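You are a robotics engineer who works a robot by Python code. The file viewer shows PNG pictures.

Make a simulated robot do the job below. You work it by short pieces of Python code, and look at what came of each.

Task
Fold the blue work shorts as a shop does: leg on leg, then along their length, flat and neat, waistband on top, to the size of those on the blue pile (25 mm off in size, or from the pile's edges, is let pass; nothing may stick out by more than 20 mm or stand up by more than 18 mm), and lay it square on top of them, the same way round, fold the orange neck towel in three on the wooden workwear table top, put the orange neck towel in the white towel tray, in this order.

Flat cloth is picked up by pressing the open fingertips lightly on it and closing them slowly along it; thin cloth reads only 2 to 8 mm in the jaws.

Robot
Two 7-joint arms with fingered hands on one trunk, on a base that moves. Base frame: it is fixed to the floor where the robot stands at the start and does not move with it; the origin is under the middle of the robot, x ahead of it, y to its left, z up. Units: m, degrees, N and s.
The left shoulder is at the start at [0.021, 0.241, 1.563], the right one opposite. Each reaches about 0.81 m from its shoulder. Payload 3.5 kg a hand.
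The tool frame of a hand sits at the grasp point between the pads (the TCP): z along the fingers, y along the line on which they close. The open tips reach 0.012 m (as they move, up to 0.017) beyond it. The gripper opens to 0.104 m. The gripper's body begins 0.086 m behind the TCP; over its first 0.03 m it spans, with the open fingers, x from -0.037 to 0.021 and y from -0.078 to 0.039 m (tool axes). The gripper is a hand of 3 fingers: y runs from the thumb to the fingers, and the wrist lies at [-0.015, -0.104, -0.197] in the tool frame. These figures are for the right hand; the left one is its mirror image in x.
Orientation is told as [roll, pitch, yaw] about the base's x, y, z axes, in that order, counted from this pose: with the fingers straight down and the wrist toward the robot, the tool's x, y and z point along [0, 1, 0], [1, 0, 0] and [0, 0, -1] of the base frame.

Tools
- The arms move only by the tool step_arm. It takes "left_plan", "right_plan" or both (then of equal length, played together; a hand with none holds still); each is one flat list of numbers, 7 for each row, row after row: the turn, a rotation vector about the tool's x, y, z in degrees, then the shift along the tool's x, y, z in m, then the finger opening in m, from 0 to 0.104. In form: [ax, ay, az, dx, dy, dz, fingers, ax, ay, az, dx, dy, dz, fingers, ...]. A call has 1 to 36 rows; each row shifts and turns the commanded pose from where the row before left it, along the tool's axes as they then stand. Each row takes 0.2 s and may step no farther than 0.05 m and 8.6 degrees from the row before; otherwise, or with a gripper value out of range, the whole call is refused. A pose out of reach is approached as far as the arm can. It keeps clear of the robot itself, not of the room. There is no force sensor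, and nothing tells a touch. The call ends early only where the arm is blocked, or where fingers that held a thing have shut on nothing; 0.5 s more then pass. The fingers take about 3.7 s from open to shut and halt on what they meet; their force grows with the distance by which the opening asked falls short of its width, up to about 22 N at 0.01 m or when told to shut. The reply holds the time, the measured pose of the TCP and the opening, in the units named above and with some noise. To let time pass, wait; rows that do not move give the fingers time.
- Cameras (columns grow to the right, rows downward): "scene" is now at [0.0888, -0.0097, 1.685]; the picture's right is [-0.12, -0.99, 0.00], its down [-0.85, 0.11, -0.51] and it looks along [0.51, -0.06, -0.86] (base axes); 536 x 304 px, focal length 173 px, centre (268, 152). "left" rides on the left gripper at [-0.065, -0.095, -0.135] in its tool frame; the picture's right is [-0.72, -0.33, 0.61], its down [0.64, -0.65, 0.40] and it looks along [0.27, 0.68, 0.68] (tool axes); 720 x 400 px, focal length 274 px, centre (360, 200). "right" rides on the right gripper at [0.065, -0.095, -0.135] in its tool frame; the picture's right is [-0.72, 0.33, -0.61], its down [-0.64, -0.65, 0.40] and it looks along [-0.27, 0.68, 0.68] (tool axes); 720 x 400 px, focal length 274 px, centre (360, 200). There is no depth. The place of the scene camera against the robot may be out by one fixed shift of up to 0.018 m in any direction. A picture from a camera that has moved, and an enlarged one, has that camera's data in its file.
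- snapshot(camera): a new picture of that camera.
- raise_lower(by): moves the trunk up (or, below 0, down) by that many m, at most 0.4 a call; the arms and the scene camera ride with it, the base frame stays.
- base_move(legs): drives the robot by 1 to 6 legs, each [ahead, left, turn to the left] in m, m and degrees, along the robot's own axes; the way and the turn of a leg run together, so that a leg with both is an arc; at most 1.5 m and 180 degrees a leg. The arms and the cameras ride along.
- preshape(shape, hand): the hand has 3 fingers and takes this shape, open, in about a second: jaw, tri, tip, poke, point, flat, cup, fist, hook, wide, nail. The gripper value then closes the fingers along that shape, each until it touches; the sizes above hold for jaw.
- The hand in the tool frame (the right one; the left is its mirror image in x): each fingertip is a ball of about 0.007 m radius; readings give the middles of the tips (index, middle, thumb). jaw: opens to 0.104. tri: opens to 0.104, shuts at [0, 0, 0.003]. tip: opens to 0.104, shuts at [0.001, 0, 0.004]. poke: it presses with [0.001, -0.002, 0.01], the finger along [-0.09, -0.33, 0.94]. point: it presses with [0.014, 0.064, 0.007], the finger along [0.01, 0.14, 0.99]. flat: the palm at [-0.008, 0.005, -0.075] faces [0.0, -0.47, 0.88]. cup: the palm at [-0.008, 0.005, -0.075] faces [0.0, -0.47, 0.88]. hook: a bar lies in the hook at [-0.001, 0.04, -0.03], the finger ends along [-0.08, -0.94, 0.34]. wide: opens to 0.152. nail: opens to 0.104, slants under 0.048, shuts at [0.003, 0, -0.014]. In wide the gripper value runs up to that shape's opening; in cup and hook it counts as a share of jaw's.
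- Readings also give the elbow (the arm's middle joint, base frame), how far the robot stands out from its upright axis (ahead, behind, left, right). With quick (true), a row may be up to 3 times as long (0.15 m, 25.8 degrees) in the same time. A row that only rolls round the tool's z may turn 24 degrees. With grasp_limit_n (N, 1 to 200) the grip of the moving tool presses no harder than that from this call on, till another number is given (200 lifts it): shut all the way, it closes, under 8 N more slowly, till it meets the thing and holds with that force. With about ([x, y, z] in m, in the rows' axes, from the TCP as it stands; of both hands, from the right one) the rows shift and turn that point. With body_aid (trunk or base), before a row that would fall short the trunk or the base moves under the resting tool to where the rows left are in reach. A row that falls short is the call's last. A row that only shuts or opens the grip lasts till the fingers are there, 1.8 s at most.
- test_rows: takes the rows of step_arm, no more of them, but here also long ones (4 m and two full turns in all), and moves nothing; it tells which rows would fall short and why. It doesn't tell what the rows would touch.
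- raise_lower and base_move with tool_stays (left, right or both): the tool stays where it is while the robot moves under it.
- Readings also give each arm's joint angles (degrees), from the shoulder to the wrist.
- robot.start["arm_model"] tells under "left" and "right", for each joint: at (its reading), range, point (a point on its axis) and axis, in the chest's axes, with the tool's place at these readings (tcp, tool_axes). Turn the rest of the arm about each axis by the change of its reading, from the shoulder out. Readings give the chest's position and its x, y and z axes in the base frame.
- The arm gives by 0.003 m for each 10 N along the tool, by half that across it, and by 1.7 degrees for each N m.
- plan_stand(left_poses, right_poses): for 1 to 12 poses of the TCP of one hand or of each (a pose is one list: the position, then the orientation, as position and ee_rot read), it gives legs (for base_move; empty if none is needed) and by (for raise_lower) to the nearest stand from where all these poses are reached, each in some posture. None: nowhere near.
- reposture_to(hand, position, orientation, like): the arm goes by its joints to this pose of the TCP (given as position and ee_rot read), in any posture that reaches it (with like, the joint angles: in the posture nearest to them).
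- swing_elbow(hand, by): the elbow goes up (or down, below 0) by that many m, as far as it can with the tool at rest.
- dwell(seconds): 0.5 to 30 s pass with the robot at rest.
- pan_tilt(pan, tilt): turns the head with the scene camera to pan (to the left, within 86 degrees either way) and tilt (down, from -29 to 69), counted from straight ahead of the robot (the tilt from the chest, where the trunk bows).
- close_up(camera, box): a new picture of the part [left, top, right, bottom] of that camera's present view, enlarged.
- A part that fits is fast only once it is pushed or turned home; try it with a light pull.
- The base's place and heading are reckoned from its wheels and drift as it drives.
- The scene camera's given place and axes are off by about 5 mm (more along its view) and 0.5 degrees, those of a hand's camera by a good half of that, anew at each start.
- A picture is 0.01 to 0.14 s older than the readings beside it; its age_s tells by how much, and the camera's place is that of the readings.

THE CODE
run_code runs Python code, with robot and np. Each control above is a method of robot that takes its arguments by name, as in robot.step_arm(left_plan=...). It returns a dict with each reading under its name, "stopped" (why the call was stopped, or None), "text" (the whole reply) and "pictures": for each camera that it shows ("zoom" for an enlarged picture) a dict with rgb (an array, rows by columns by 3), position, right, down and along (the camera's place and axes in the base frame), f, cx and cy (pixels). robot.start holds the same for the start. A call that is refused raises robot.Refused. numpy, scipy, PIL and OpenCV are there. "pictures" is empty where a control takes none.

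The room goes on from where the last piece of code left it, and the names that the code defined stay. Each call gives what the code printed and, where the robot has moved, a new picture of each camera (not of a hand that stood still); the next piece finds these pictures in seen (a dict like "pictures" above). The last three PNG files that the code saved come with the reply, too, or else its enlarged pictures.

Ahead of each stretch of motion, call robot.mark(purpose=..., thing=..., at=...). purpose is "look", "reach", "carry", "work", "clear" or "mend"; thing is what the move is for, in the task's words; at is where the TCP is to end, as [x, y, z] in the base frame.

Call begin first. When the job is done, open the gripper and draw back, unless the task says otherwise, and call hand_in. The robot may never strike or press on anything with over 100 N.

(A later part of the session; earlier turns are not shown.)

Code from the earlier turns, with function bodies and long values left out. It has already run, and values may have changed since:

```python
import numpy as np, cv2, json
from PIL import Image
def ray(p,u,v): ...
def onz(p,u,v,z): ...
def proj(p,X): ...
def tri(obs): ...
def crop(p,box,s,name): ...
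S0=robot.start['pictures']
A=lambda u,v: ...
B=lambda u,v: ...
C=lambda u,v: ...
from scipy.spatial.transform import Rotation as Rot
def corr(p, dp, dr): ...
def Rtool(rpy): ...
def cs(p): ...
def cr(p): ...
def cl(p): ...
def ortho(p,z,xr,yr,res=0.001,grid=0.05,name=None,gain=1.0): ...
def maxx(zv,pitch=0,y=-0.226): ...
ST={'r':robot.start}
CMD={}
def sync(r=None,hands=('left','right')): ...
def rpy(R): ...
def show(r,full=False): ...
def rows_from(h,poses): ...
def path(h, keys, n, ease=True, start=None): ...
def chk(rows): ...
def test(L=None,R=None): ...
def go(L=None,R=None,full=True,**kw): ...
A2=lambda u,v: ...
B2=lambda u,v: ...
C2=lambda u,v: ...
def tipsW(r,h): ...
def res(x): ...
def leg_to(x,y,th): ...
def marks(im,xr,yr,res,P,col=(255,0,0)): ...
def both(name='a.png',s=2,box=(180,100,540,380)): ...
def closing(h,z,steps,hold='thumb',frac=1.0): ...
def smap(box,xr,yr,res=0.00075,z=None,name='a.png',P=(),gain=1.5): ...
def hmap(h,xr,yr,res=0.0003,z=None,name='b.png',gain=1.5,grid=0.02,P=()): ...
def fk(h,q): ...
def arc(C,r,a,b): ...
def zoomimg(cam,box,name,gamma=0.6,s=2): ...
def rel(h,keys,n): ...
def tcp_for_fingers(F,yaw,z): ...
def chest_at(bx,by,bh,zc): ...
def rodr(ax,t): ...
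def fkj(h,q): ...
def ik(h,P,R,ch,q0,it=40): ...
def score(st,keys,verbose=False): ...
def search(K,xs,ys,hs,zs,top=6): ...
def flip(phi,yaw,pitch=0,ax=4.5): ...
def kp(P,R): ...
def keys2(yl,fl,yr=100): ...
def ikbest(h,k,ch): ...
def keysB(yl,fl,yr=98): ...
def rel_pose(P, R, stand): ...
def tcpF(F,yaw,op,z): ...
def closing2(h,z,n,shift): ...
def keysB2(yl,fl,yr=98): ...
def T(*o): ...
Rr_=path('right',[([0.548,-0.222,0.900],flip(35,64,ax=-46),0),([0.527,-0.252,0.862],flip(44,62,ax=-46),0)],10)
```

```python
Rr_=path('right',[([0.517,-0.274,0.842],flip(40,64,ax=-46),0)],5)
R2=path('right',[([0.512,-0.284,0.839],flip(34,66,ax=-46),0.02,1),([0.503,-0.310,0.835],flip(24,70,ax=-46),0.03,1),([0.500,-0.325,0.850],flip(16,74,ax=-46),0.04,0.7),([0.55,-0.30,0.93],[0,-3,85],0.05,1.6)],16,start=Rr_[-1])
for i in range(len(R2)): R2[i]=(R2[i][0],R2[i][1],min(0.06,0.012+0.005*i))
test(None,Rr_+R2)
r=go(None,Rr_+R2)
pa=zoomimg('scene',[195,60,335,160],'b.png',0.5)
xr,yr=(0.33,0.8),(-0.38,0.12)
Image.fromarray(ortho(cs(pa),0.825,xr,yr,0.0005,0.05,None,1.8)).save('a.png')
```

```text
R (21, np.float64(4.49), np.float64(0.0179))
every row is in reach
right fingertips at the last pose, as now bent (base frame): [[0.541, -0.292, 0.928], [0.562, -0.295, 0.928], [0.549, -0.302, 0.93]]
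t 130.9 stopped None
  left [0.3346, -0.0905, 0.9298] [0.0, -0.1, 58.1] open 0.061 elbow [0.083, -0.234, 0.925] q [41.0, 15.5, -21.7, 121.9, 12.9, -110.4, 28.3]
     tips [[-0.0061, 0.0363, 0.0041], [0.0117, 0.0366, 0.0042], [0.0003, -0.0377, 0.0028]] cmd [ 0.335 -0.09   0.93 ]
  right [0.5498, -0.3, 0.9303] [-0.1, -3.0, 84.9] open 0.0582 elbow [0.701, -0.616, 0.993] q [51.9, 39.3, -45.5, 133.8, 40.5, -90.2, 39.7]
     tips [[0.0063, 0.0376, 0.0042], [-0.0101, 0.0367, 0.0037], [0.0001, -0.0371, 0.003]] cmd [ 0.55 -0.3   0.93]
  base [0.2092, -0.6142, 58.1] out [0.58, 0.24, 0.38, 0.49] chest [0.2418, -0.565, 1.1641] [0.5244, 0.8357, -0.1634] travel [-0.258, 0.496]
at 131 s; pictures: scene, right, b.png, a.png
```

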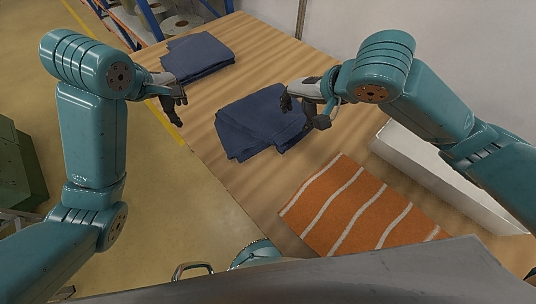

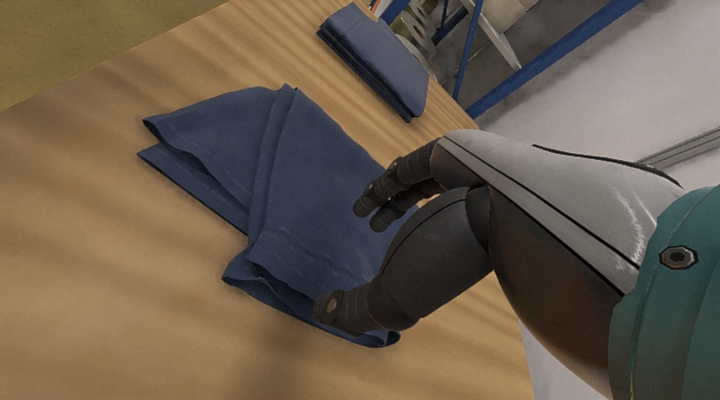

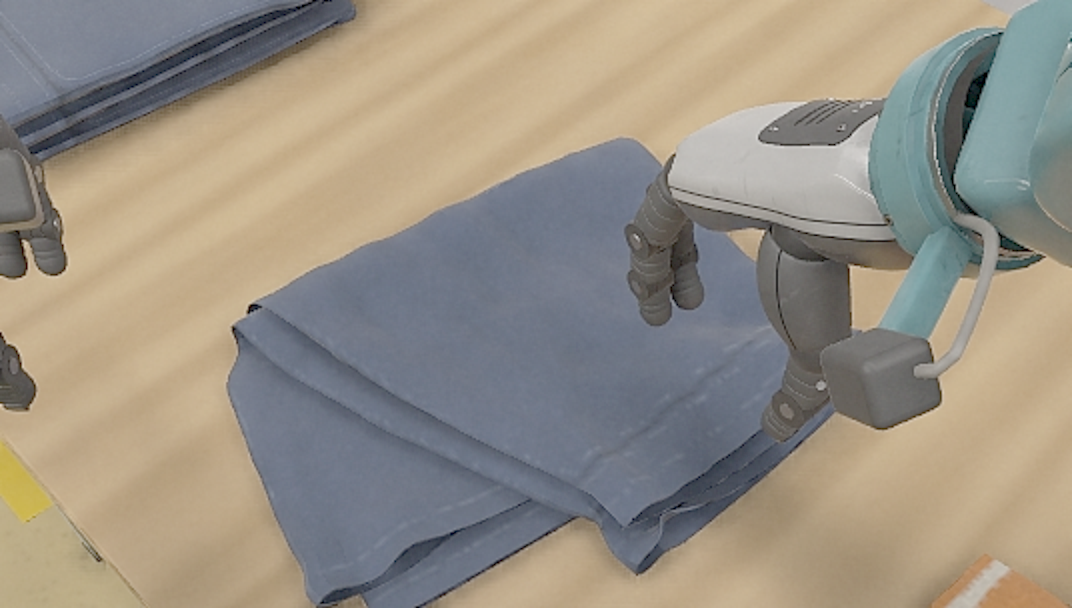

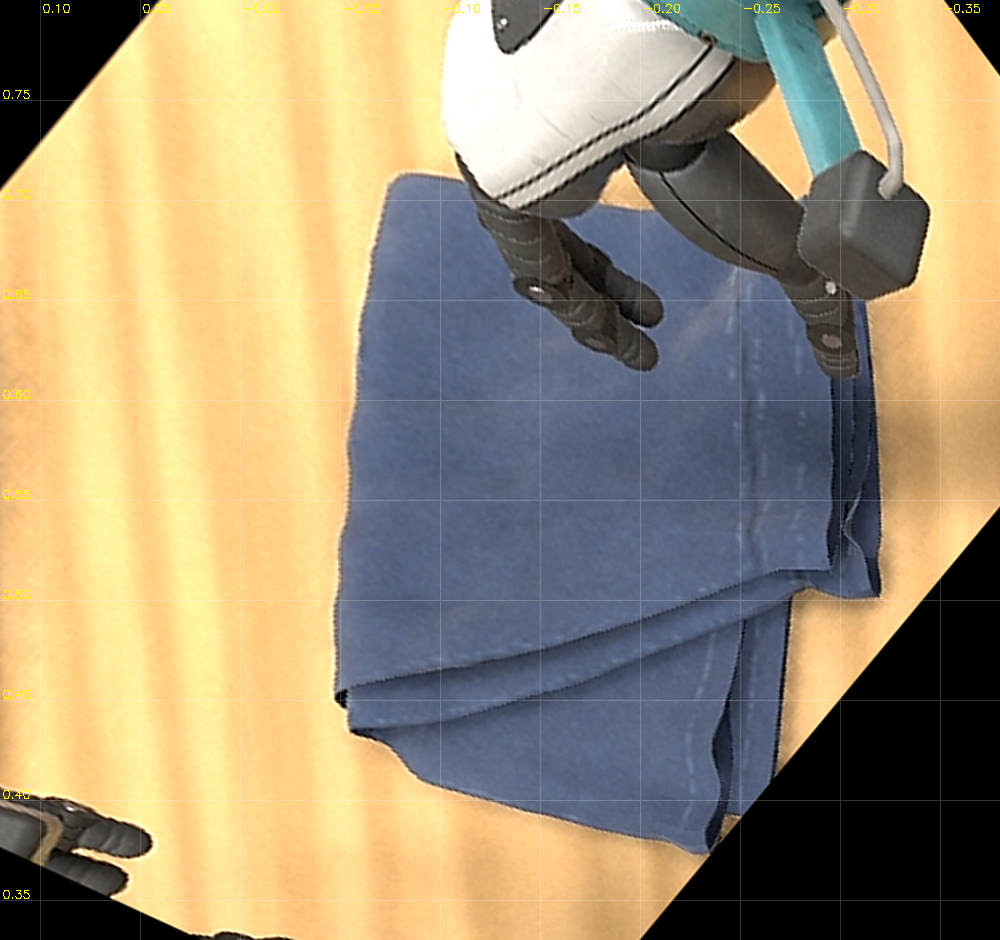

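```python
robot.mark(purpose='reach',thing='blue work shorts',at=[0.672,-0.095,0.812])
pz=zoomimg('right',[120,60,440,370],'c.png',0.45)
L=path('left',[([0.47,-0.068,0.89],[0,3,62],0.07)],9)
Rr_=path('right',[([0.672,-0.088,0.89],[0,3,86],0.07)],9)
r=go(L,Rr_)
pa=zoomimg('scene',[195,60,335,160],'b.png',0.5)
xr,yr=(0.33,0.8),(-0.38,0.12)
Image.fromarray(ortho(cs(pa),0.825,xr,yr,0.0005,0.05,None,1.8)).save('a.png')
```

```text
t 133.2 stopped None
  left [0.4697, -0.0688, 0.8902] [-0.1, 3.0, 61.8] open 0.0716 elbow [0.155, -0.193, 0.992] q [61.5, 9.9, -47.1, 86.7, 18.4, -93.8, 48.6]
     tips [[-0.006, 0.0416, 0.0042], [0.0115, 0.0429, 0.0038], [-0.0001, -0.043, 0.0027]] cmd [ 0.47  -0.068  0.89 ]
  right [0.671, -0.0874, 0.8907] [0.2, 3.0, 86.1] open 0.0694 elbow [0.638, -0.457, 1.059] q [75.9, 11.3, -48.8, 51.9, 49.4, -66.8, -0.3]
     tips [[0.006, 0.0417, 0.0043], [-0.0108, 0.0415, 0.0042], [-0.0003, -0.0418, 0.0032]] cmd [ 0.672 -0.088  0.89 ]
  base [0.2092, -0.6143, 58.1] out [0.76, 0.24, 0.34, 0.36] chest [0.2417, -0.5651, 1.1646] [0.5244, 0.8357, -0.1629] travel [-0.258, 0.496]
at 133 s; pictures: scene, right, left, c.png, b.png, a.png
```

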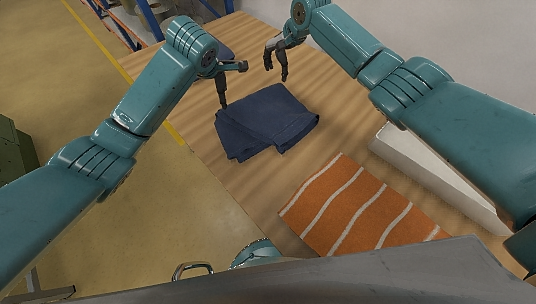

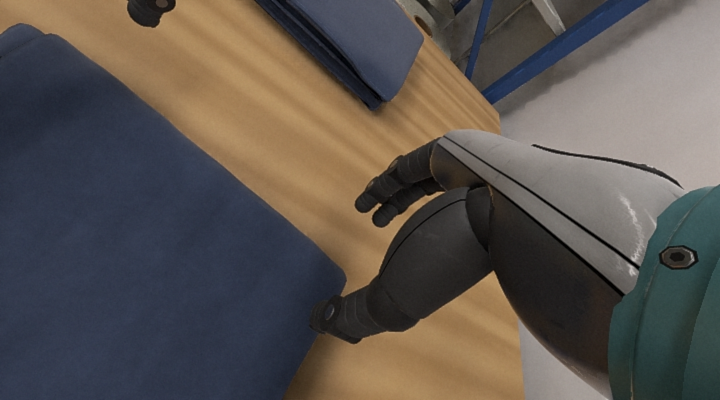

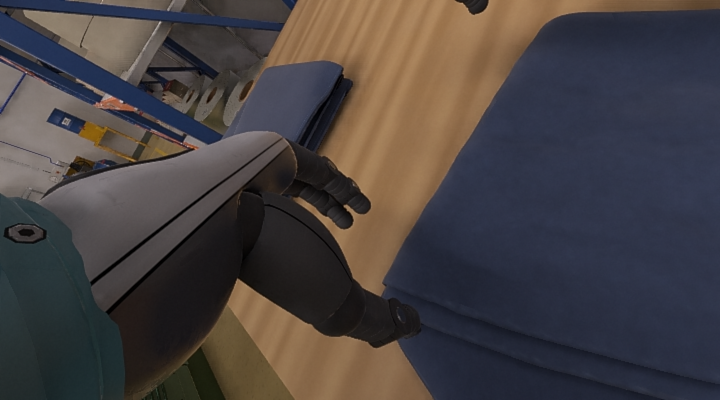

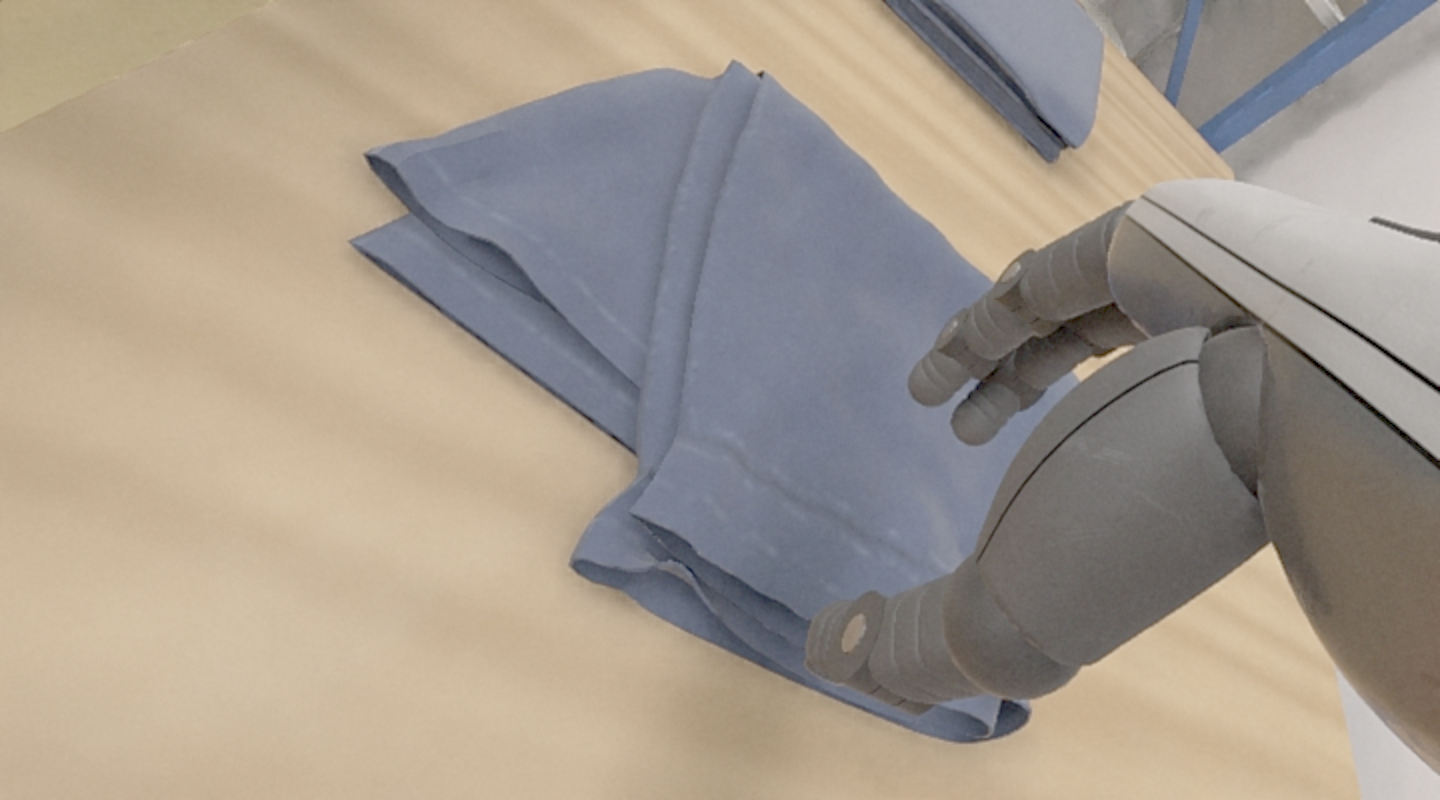

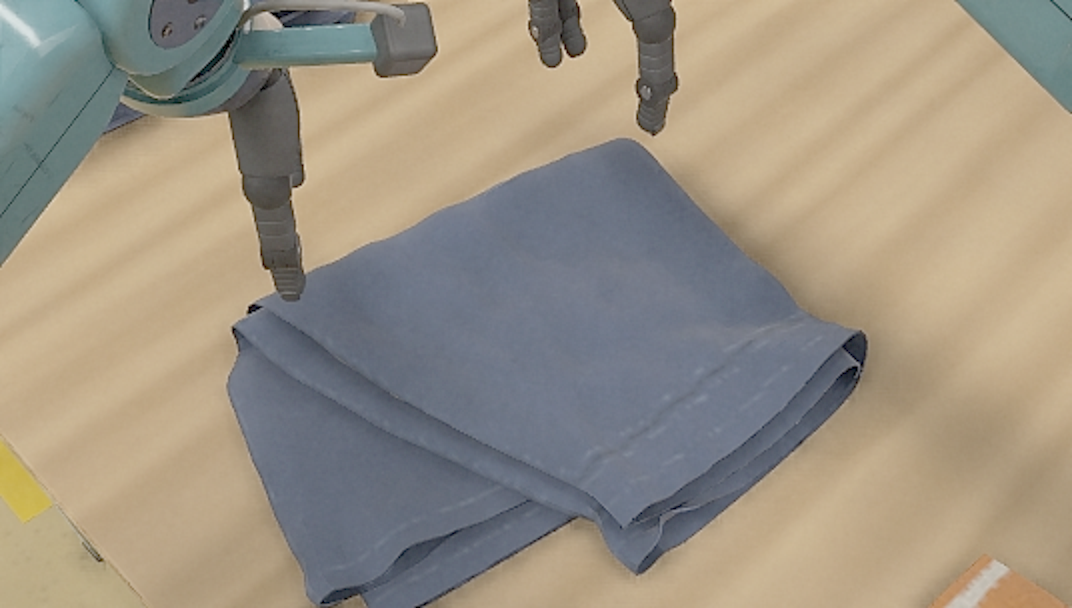

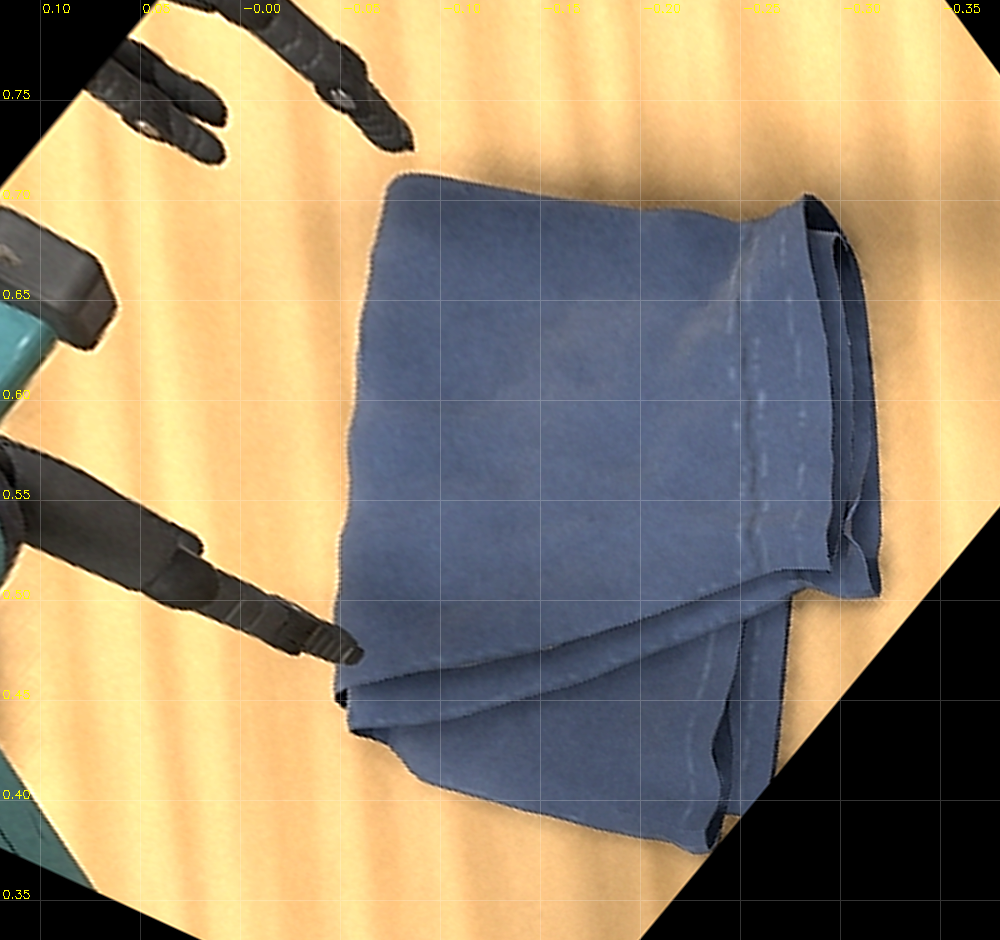

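```python
sD=cs(pa); sZ=cr(pz)
for nm,a,b in [('waist far top',(862,331),(1003,700)),('L waist corner',(626,527),(632,514)),('U waist corner',(641,573),(571,566)),('U hem corner',(318,606),(365,155)),('L fold near',(257,304),(763,74)),('U fold near',(234,325),(735,61))]:
    print(nm,T((sD,)+a,(sZ,)+b))
xr,yr=(0.4,0.75),(-0.16,0.02)
a=marks(ortho(cl(seen['left']),0.822,xr,yr,0.0004,0.02,None,1.6),xr,yr,0.0004,tipsW(ST['r'],'left'))
b=marks(ortho(cr(seen['right']),0.822,xr,yr,0.0004,0.02,None,1.6),xr,yr,0.0004,tipsW(ST['r'],'right'))
Image.fromarray(np.hstack([a,b])).save('a.png')
def keysC(ps):
    return {'left':[[x,0.405,z,0,p,-22] for x,z,p in ps],'right':[[x,0.215,z,0,p,3] for x,z,p in ps]}
a=search(keysC([(0.365,1.085,0),(0.43,1.06,0),(0.53,0.96,0),(0.625,0.862,5)]),(-0.1,-0.06,-0.02,0.02),(0.31,),(0,),(1.1635,1.22,1.28,1.34),6)
a=search(keysC([(0.365,1.085,0),(0.43,1.06,0),(0.50,0.99,0)]),(-0.25,-0.2,-0.15,-0.1,-0.05),(0.31,),(0,),(1.1635,1.22,1.28,1.34,1.4),6)
a=search(keysC([(0.50,0.99,0),(0.57,0.92,8),(0.625,0.862,15)]),(-0.05,0,0.05,0.1,0.14),(0.31,),(0,),(1.1635,1.22,1.28,1.34,1.4),6)
```

```text
waist far top (array([ 0.4916, -0.391 ,  1.0536]), [[np.float64(-9.0), np.float64(11.5)], [np.float64(206.9), np.float64(41.9)]])
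L waist corner (array([ 0.509 , -0.3005,  0.8419]), [[np.float64(-1.1), np.float64(-1.7)], [np.float64(-2.0), np.float64(2.7)]])
U waist corner (array([ 0.5043, -0.3171,  0.8256]), [[np.float64(-1.7), np.float64(-1.9)], [np.float64(-2.3), np.float64(3.9)]])
U hem corner (array([ 0.3757, -0.2291,  0.8189]), [[np.float64(-0.8), np.float64(-1.8)], [np.float64(-2.6), np.float64(1.7)]])
L fold near (array([ 0.4502, -0.062 ,  0.8381]), [[np.float64(0.0), np.float64(0.1)], [np.float64(0.1), np.float64(-0.1)]])
U fold near (array([ 0.435 , -0.0589,  0.8302]), [[np.float64(0.0), np.float64(-0.5)], [np.float64(-0.5), np.float64(0.1)]])
[(13.8, -0.06, 0.31, 0, 1.1635), (6.3, -0.02, 0.31, 0, 1.1635), (6.2, -0.02, 0.31, 0, 1.28), (5.0, -0.06, 0.31, 0, 1.22), (4.6, -0.02, 0.31, 0, 1.22), (2.1, 0.02, 0.31, 0, 1.34)]
left [0.365, 0.405, 1.085, 0, 0, -22] [116.  42. -80. 130.  79. -84.  68.] 0.0 13.8 [0.25  0.733 1.233]
left [0.43, 0.405, 1.06, 0, 0, -22] [111.  40. -84. 118.  73. -78.  59.] 0.0 25.5 [0.262 0.724 1.214]
left [0.53, 0.405, 0.96, 0, 0, -22] [ 93.  33. -81.  96.  60. -68.  44.] 0.0 47.1 [0.286 0.691 1.133]
left [0.625, 0.405, 0.862, 0, 5, -22] [ 83.  13. -74.  51.  61. -58.  16.] 0.0 26.2 [0.309 0.593 1.083]
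right [0.365, 0.215, 1.085, 0, 0, 3] [126.  36. -90. 130.  80. -89.  91.] 0.0 14.2 [ 0.252 -0.085  1.276]
right [0.43, 0.215, 1.06, 0, 0, 3] [119.  35. -92. 119.  72. -85.  82.] 0.0 25.3 [ 0.268 -0.079  1.247]
right [0.53, 0.215, 0.96, 0, 0, 3] [ 98.  29. -88.  97.  54. -76.  69.] 0.0 38.7 [ 0.296 -0.053  1.152]
right [0.625, 0.215, 0.862, 0, 5, 3] [ 84.  12. -79.  54.  52. -63.  43.] 0.0 29.0 [0.311 0.034 1.087]
[(27.2, -0.15, 0.31, 0, 1.1635), (27.1, -0.2, 0.31, 0, 1.1635), (26.6, -0.15, 0.31, 0, 1.22), (24.5, -0.15, 0.31, 0, 1.28), (23.7, -0.1, 0.31, 0, 1.4), (23.4, -0.1, 0.31, 0, 1.28)]
left [0.365, 0.405, 1.085, 0, 0, -22] [107.  37. -76. 111.  74. -83.  52.] 0.0 32.4 [0.183 0.711 1.203]
left [0.43, 0.405, 1.06, 0, 0, -22] [106.  33. -80.  96.  72. -75.  43.] 0.0 40.3 [0.196 0.69  1.194]
left [0.5, 0.405, 0.99, 0, 0, -22] [ 95.  25. -77.  77.  65. -67.  31.] 0.0 47.8 [0.213 0.654 1.145]
right [0.365, 0.215, 1.085, 0, 0, 3] [116.  33. -86. 111.  72. -88.  75.] 0.0 27.2 [ 0.185 -0.071  1.239]
right [0.43, 0.215, 1.06, 0, 0, 3] [112.  29. -88.  97.  68. -81.  67.] 0.0 34.2 [ 0.2   -0.052  1.221]
right [0.5, 0.215, 0.99, 0, 0, 3] [ 99.  23. -84.  79.  58. -74.  56.] 0.0 41.3 [ 0.219 -0.02   1.161]
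[(24.4, 0, 0.31, 0, 1.1635), (23.2, 0.14, 0.31, 0, 1.4), (21.6, 0, 0.31, 0, 1.22), (19.8, 0.1, 0.31, 0, 1.34), (17.4, 0.05, 0.31, 0, 1.28), (16.9, 0.05, 0.31, 0, 1.22)]
left [0.5, 0.405, 0.99, 0, 0, -22] [ 88.  39. -71. 119.  57. -83.  55.] 0.0 24.8 [0.329 0.718 1.12 ]
left [0.57, 0.405, 0.92, 0, 8, -22] [ 88.  30. -80.  94.  62. -73.  42.] 0.0 42.4 [0.349 0.679 1.112]
left [0.625, 0.405, 0.862, 0, 15, -22] [ 84.  17. -78.  63.  65. -70.  24.] 0.0 38.3 [0.367 0.613 1.089]
right [0.5, 0.215, 0.99, 0, 0, 3] [ 97.  35. -82. 120.  55. -90.  80.] 0.0 24.4 [ 0.343 -0.078  1.154]
right [0.57, 0.215, 0.92, 0, 8, 3] [ 93.  28. -87.  95.  58. -78.  66.] 0.0 37.3 [ 0.357 -0.048  1.131]
right [0.625, 0.215, 0.862, 0, 15, 3] [ 86.  17. -82.  65.  61. -73.  48.] 0.0 39.8 [0.369 0.01  1.096]
at 133 s; pictures: a.png
```

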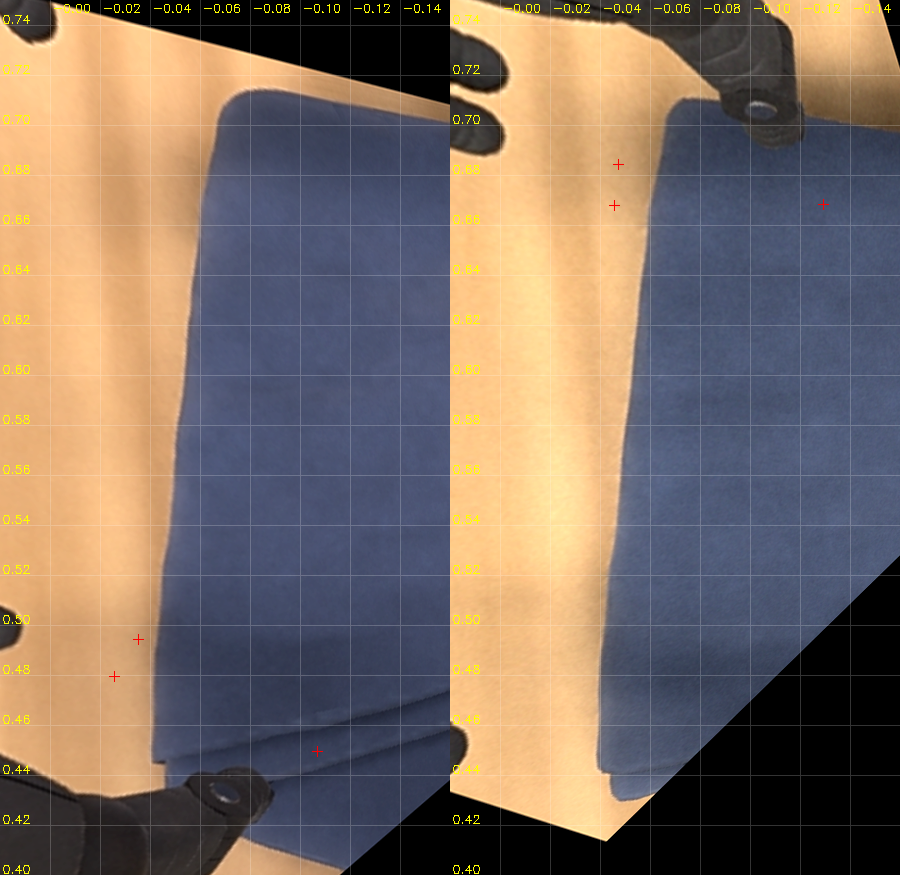

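```python
gl=tcpF((0.515,-0.034),68,0.07,0.8145); gr=tcpF((0.680,-0.052),86,0.07,0.8145)
L=path('left',[(gl+[0,0,0.035],[0,3,68],0.07),(gl,None,None)],7)
Rr_=path('right',[(gr+[0,0,0.035],[0,3,86],0.07),(gr,None,None)],7)
r=go(L,Rr_); both(s=3,box=(250,150,470,350))
```

```text
t 134.9 stopped None
  left [0.4992, -0.074, 0.8162] [-0.2, 3.2, 67.8] open 0.0716 elbow [0.181, -0.221, 0.976] q [58.2, 3.0, -50.5, 72.3, 10.3, -84.3, 55.6]
     tips [[-0.006, 0.0416, 0.0042], [0.0115, 0.0429, 0.0038], [0.0009, -0.0429, 0.0036]] cmd [ 0.4992 -0.0731  0.8145]
  right [0.676, -0.0941, 0.8159] [0.1, 2.9, 86.0] open 0.0695 elbow [0.626, -0.462, 1.031] q [70.1, 9.9, -48.9, 45.4, 48.2, -57.5, -4.7]
     tips [[0.006, 0.0417, 0.0043], [-0.0108, 0.0415, 0.0042], [-0.0003, -0.0418, 0.0032]] cmd [ 0.6771 -0.0941  0.8145]
  base [0.2092, -0.6142, 58.1] out [0.76, 0.24, 0.31, 0.35] chest [0.2414, -0.5655, 1.1648] [0.5244, 0.8358, -0.1624] travel [-0.258, 0.496]
at 135 s; pictures: scene, right, left, a.png
```

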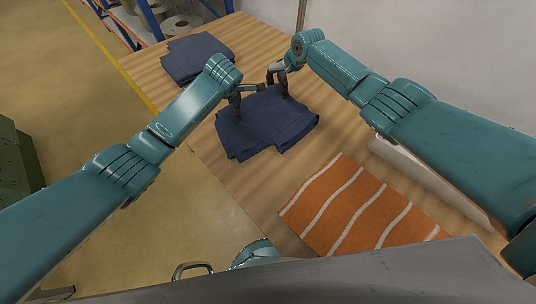

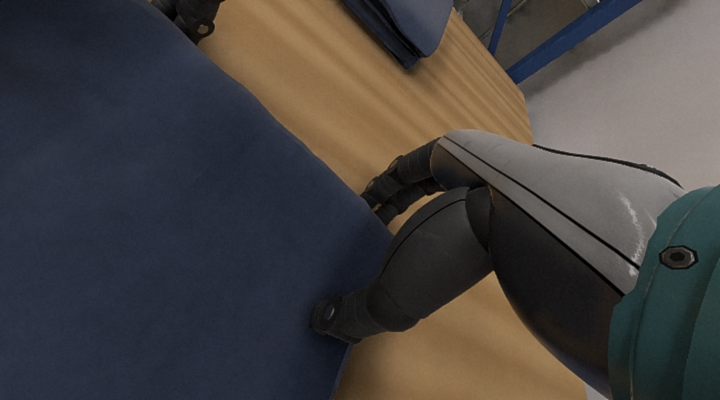

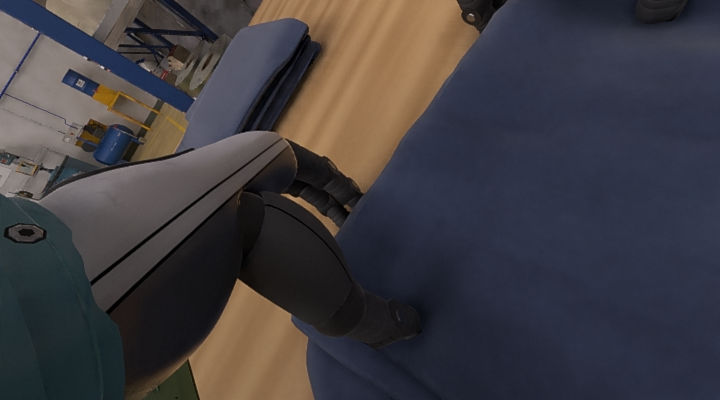

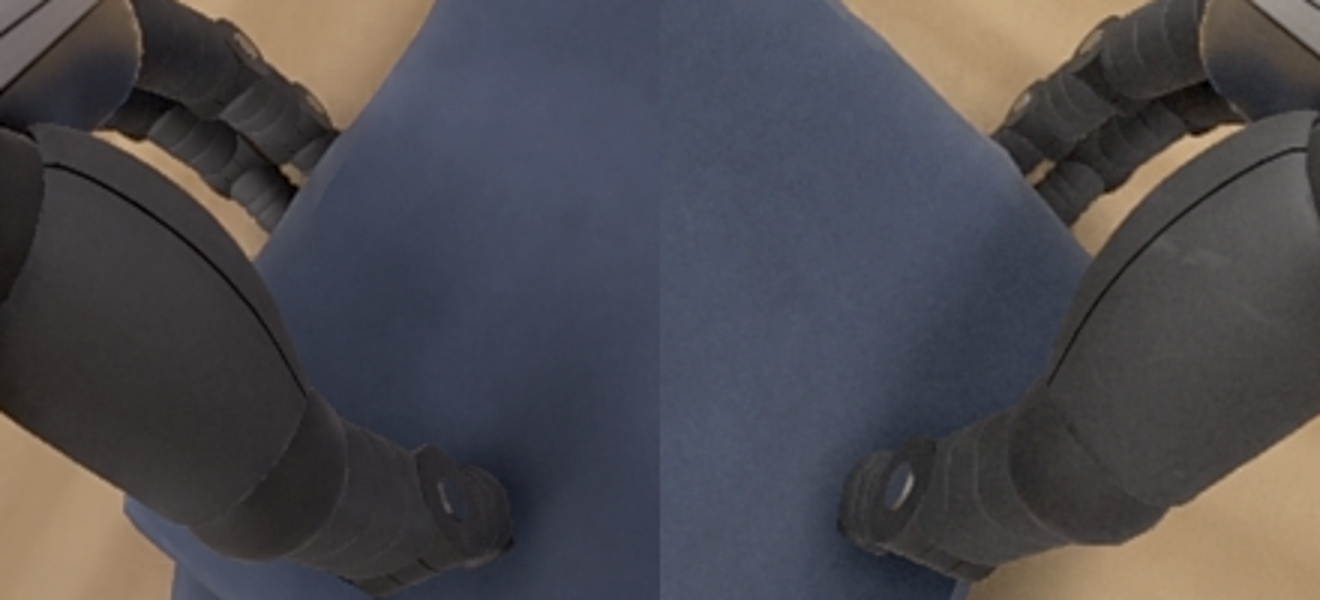

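```python
def closing3(h,z0,z1,n,shift):
    out=closing2(h,z0,n,shift)
    for i,(Q,R,o) in enumerate(out): Q[2]=z0+(z1-z0)*(i+1)/n
    return out+[out[-1]]*2
r=go(closing3('left',0.8145,0.8128,14,0.023),closing3('right',0.8145,0.8128,14,0.023)); both(s=2)
pa=zoomimg('scene',[195,60,335,160],'b.png',0.5)
```

```text
t 138.6 stopped None
  left [0.4927, -0.0942, 0.8172] [-0.5, 2.8, 67.7] open 0.0095 elbow [0.172, -0.226, 0.965] q [55.5, 4.1, -51.1, 78.7, 8.8, -87.4, 57.5]
     tips [[-0.0042, 0.0093, 0.0022], [0.0103, 0.0082, 0.0034], [-0.002, -0.0102, 0.0011]] cmd [ 0.4906 -0.0945  0.8128]
  right [0.6723, -0.1144, 0.8171] [0.2, 2.6, 86.1] open 0.0095 elbow [0.642, -0.487, 1.015] q [66.2, 14.9, -48.8, 56.8, 46.9, -60.4, -0.2]
     tips [[0.0021, 0.0081, 0.0029], [-0.0112, 0.0083, 0.0027], [0.0024, -0.0122, 0.0022]] cmd [ 0.6755 -0.117   0.8128]
  base [0.2092, -0.6142, 58.1] out [0.72, 0.24, 0.31, 0.37] chest [0.2411, -0.5657, 1.1647] [0.5245, 0.8358, -0.1621] travel [-0.258, 0.496]
at 139 s; pictures: scene, right, left, a.png, b.png
```

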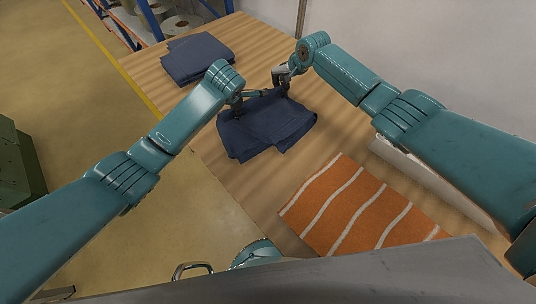

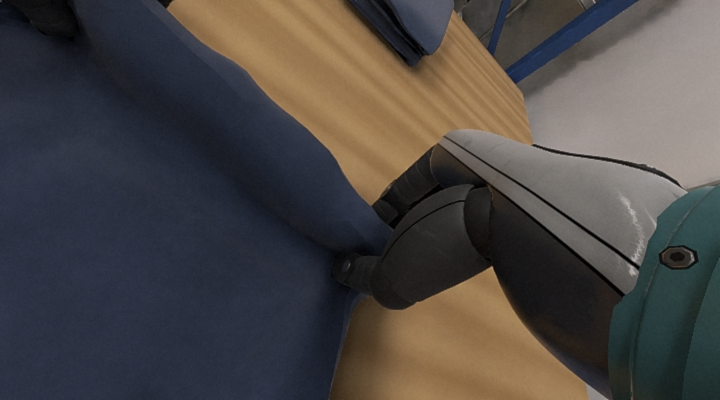

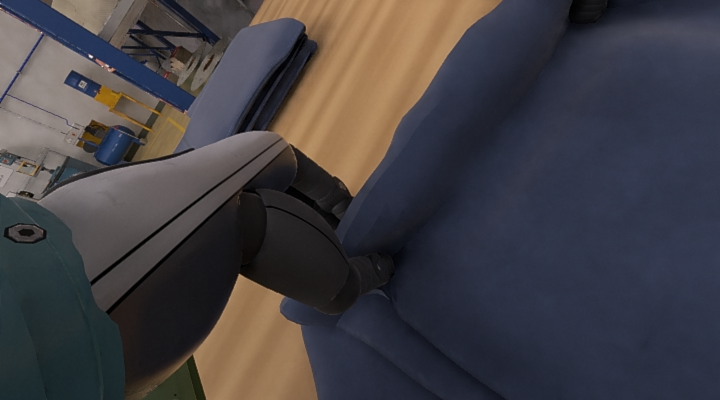

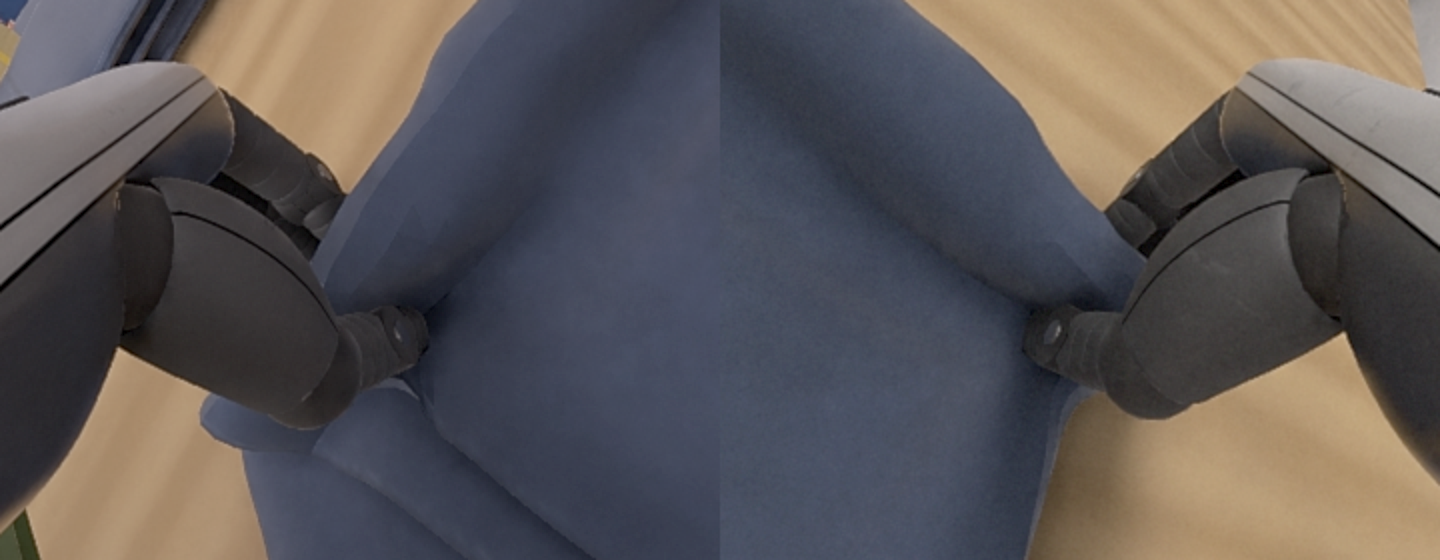

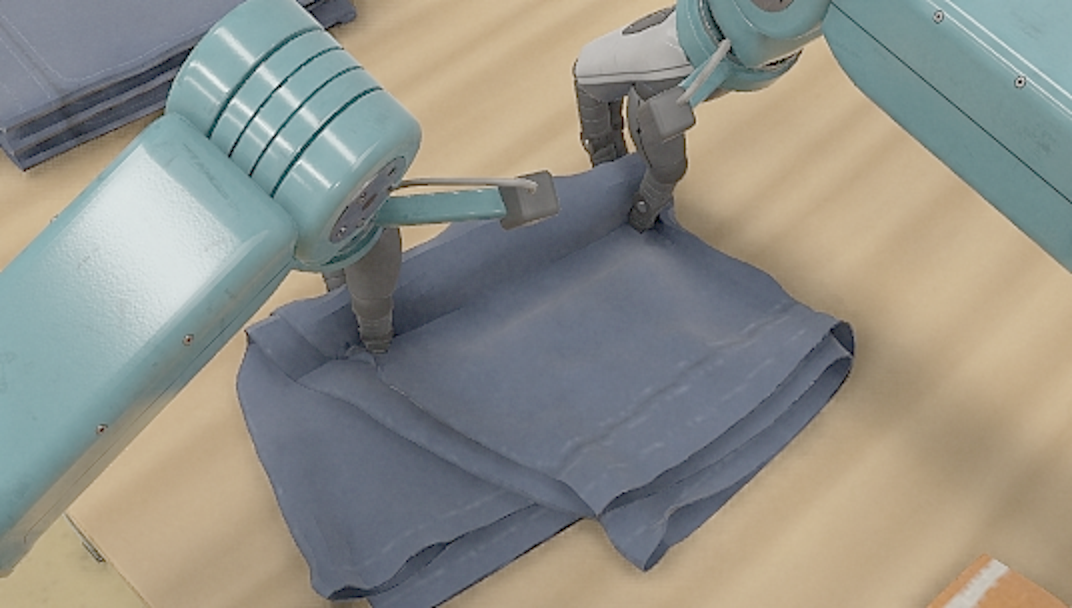

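```python
ps=cs(seen['scene'])
xr,yr=(-1.2,1.2),(-1.3,1.9)
im=ortho(ps,0.0,xr,yr,0.003,0.2,'a.png',1.3)
im=ortho(cs(S0['scene']),0.0,xr,yr,0.003,0.2,'b.png',1.3)
pc=zoomimg('scene',[0,0,268,304],'c.png',0.7)
```

```text
at 139 s; pictures: a.png, b.png, c.png
```

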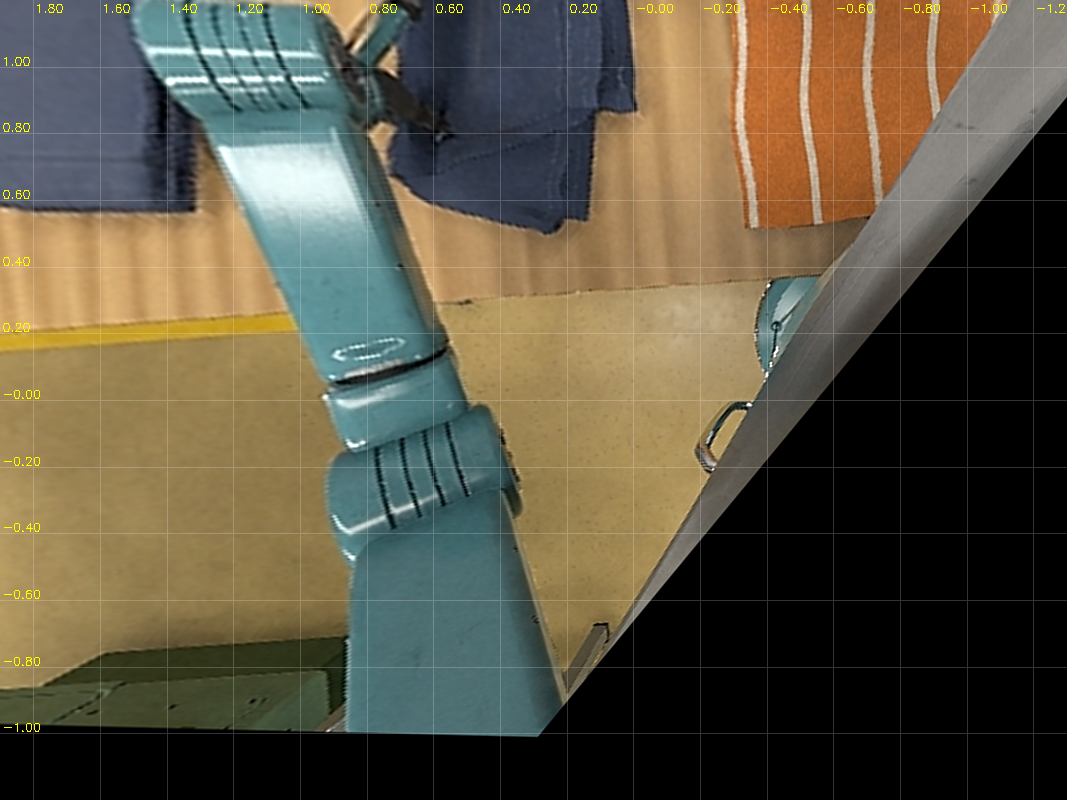

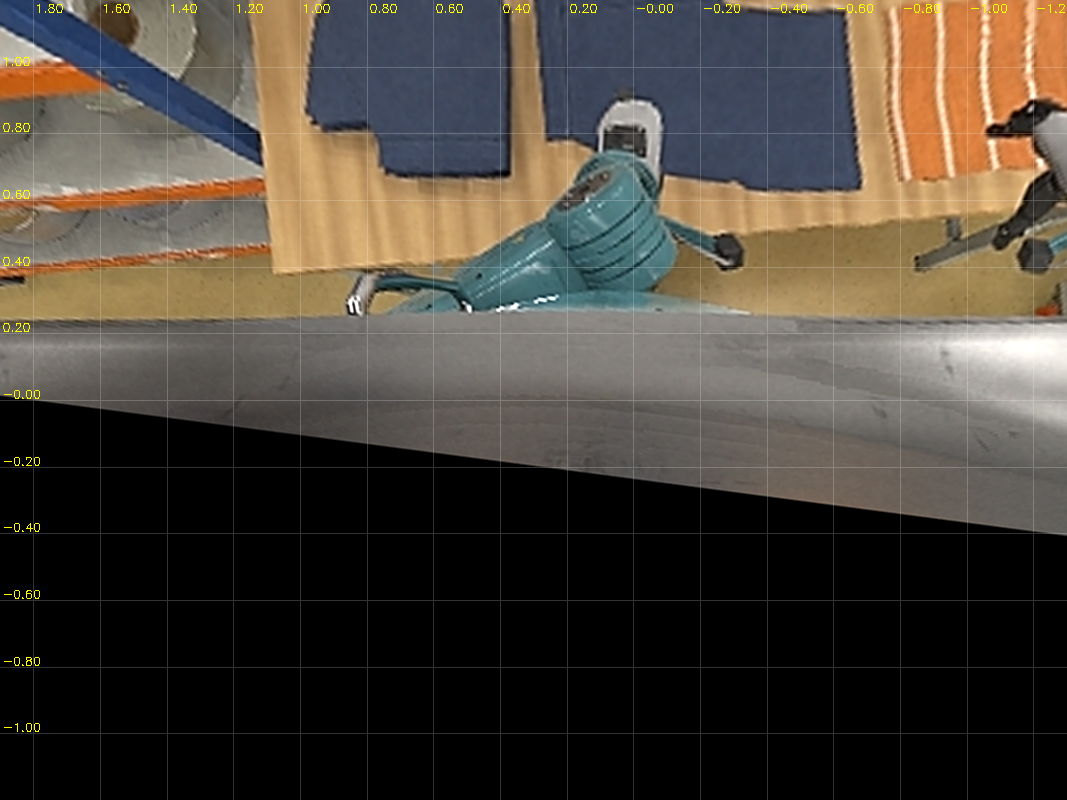

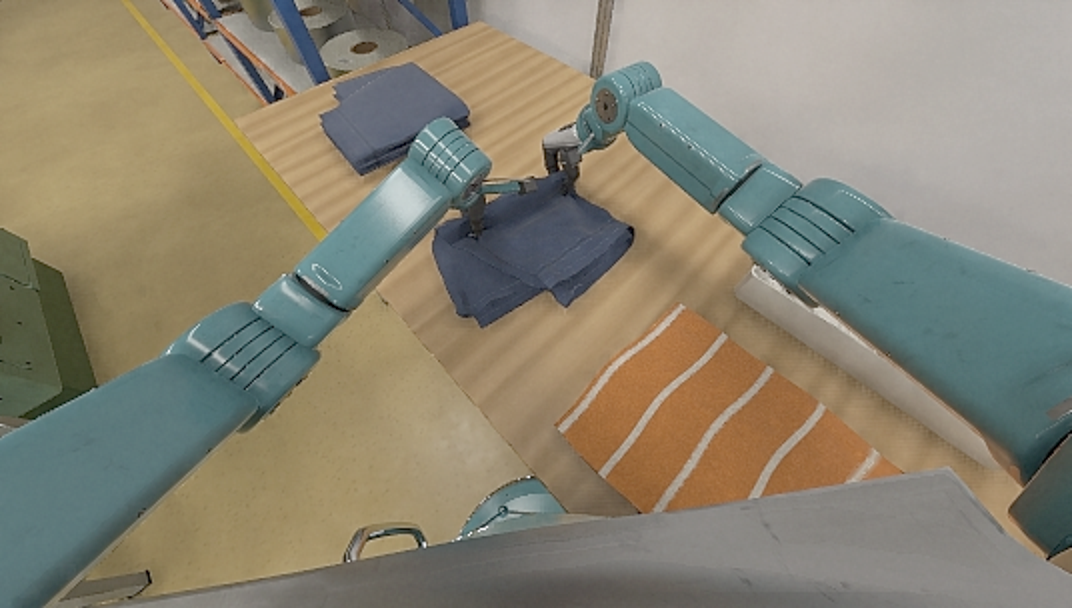

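```python
def az(p,u,v):
    d=ray(p,u,v)[:2]; return p['position'][:2],d/np.linalg.norm(d)
def isect(a,b):
    t=np.linalg.solve(np.stack([a[1],-b[1]],1),b[0]-a[0]); return (a[0]+t[0]*a[1]).round(3)
s0=cs(S0['scene']); sc_=cs(pc)
print([isect(az(s0,*u0),az(sc_,u1[0]/2,u1[1]/2)) for u0 in [(100,163),(100,176)] for u1 in [(311,78),(330,75)]])
def pair(center,th,z,pitch=0,d=None):
    # place the held pair: th is the direction of the fold's outward normal
    out=[]
    for h in ('left','right'):
        off,Rr0=PAIR[h]; Rz=Rot.from_euler('z',th,degrees=True).as_matrix(); Ry=Rot.from_euler('y',pitch,degrees=True).as_matrix()
        out.append((np.r_[center,z]+Rz@off,Rz@Ry@Rr0,0.0))
    return out
r=ST['r']; pl=np.array(r['left_position']); pr=np.array(r['right_position']); c0=(pl+pr)/2
TH0=84.0; Rz=Rot.from_euler('z',-TH0,degrees=True).as_matrix()
PAIR={'left':(Rz@((pl-c0)*[1,1,0]),Rz@CMD['left'][1]),'right':(Rz@((pr-c0)*[1,1,0]),Rz@CMD['right'][1])}
print(c0,PAIR['left'][0],rpy(PAIR['left'][1]),rpy(PAIR['right'][1]))
ks=[pair(c0[:2]+[0,-0.008],84,0.87),pair(c0[:2]+[-0.005,-0.03],82,0.99),pair([0.54,-0.14],70,1.07),pair([0.50,-0.15],58,1.09)]
L=path('left',[k[0] for k in ks],20); Rr_=path('right',[k[1] for k in ks],20)
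print([round(float(np.linalg.norm(a[0]-b[0])),3) for a,b in zip(L,Rr_)])
test(L,Rr_)
```

```text
[array([0.467, 0.581]), array([0.532, 0.682]), array([0.483, 0.691]), array([0.559, 0.827])]
[ 0.5825  -0.1043   0.81715] [0.00065802 0.0903638  0.        ] [  0.   3. -16.] [-1.98784668e-16  3.00000000e+00  2.00000000e+00]
[0.185, 0.184, 0.183, 0.181, 0.18, 0.18, 0.18, 0.18, 0.18, 0.18, 0.18, 0.18, 0.181, 0.181, 0.181, 0.181, 0.181, 0.181, 0.181, 0.181]
L (20, np.float64(2.97), np.float64(0.0241))
R (20, np.float64(3.01), np.float64(0.024))
every row is in reach
left fingertips at the last pose, as now bent (base frame): [[0.433, -0.099, 1.087], [0.423, -0.087, 1.087], [0.417, -0.109, 1.09]]
right fingertips at the last pose, as now bent (base frame): [[0.579, -0.191, 1.087], [0.589, -0.197, 1.087], [0.569, -0.208, 1.089]]
at 139 s; pictures: scene
```

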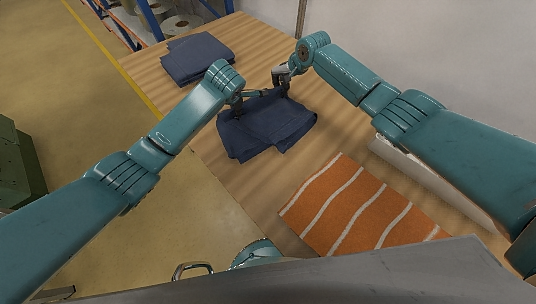

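```python
import inspect
print(len(L), len(Rr_))
print(np.round(np.array(L).reshape(-1,7),4))
print(np.round(np.array(Rr_).reshape(-1,7),4))
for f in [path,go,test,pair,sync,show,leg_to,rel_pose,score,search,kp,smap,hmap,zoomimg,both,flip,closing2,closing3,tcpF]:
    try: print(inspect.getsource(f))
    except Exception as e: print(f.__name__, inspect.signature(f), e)
print(CMD)
```

```text
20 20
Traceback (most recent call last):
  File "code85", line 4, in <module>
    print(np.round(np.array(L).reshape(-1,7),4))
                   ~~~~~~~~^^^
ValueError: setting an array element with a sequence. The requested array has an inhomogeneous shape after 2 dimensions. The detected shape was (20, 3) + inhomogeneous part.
at 139 s; pictures: none, as the robot has not moved
```

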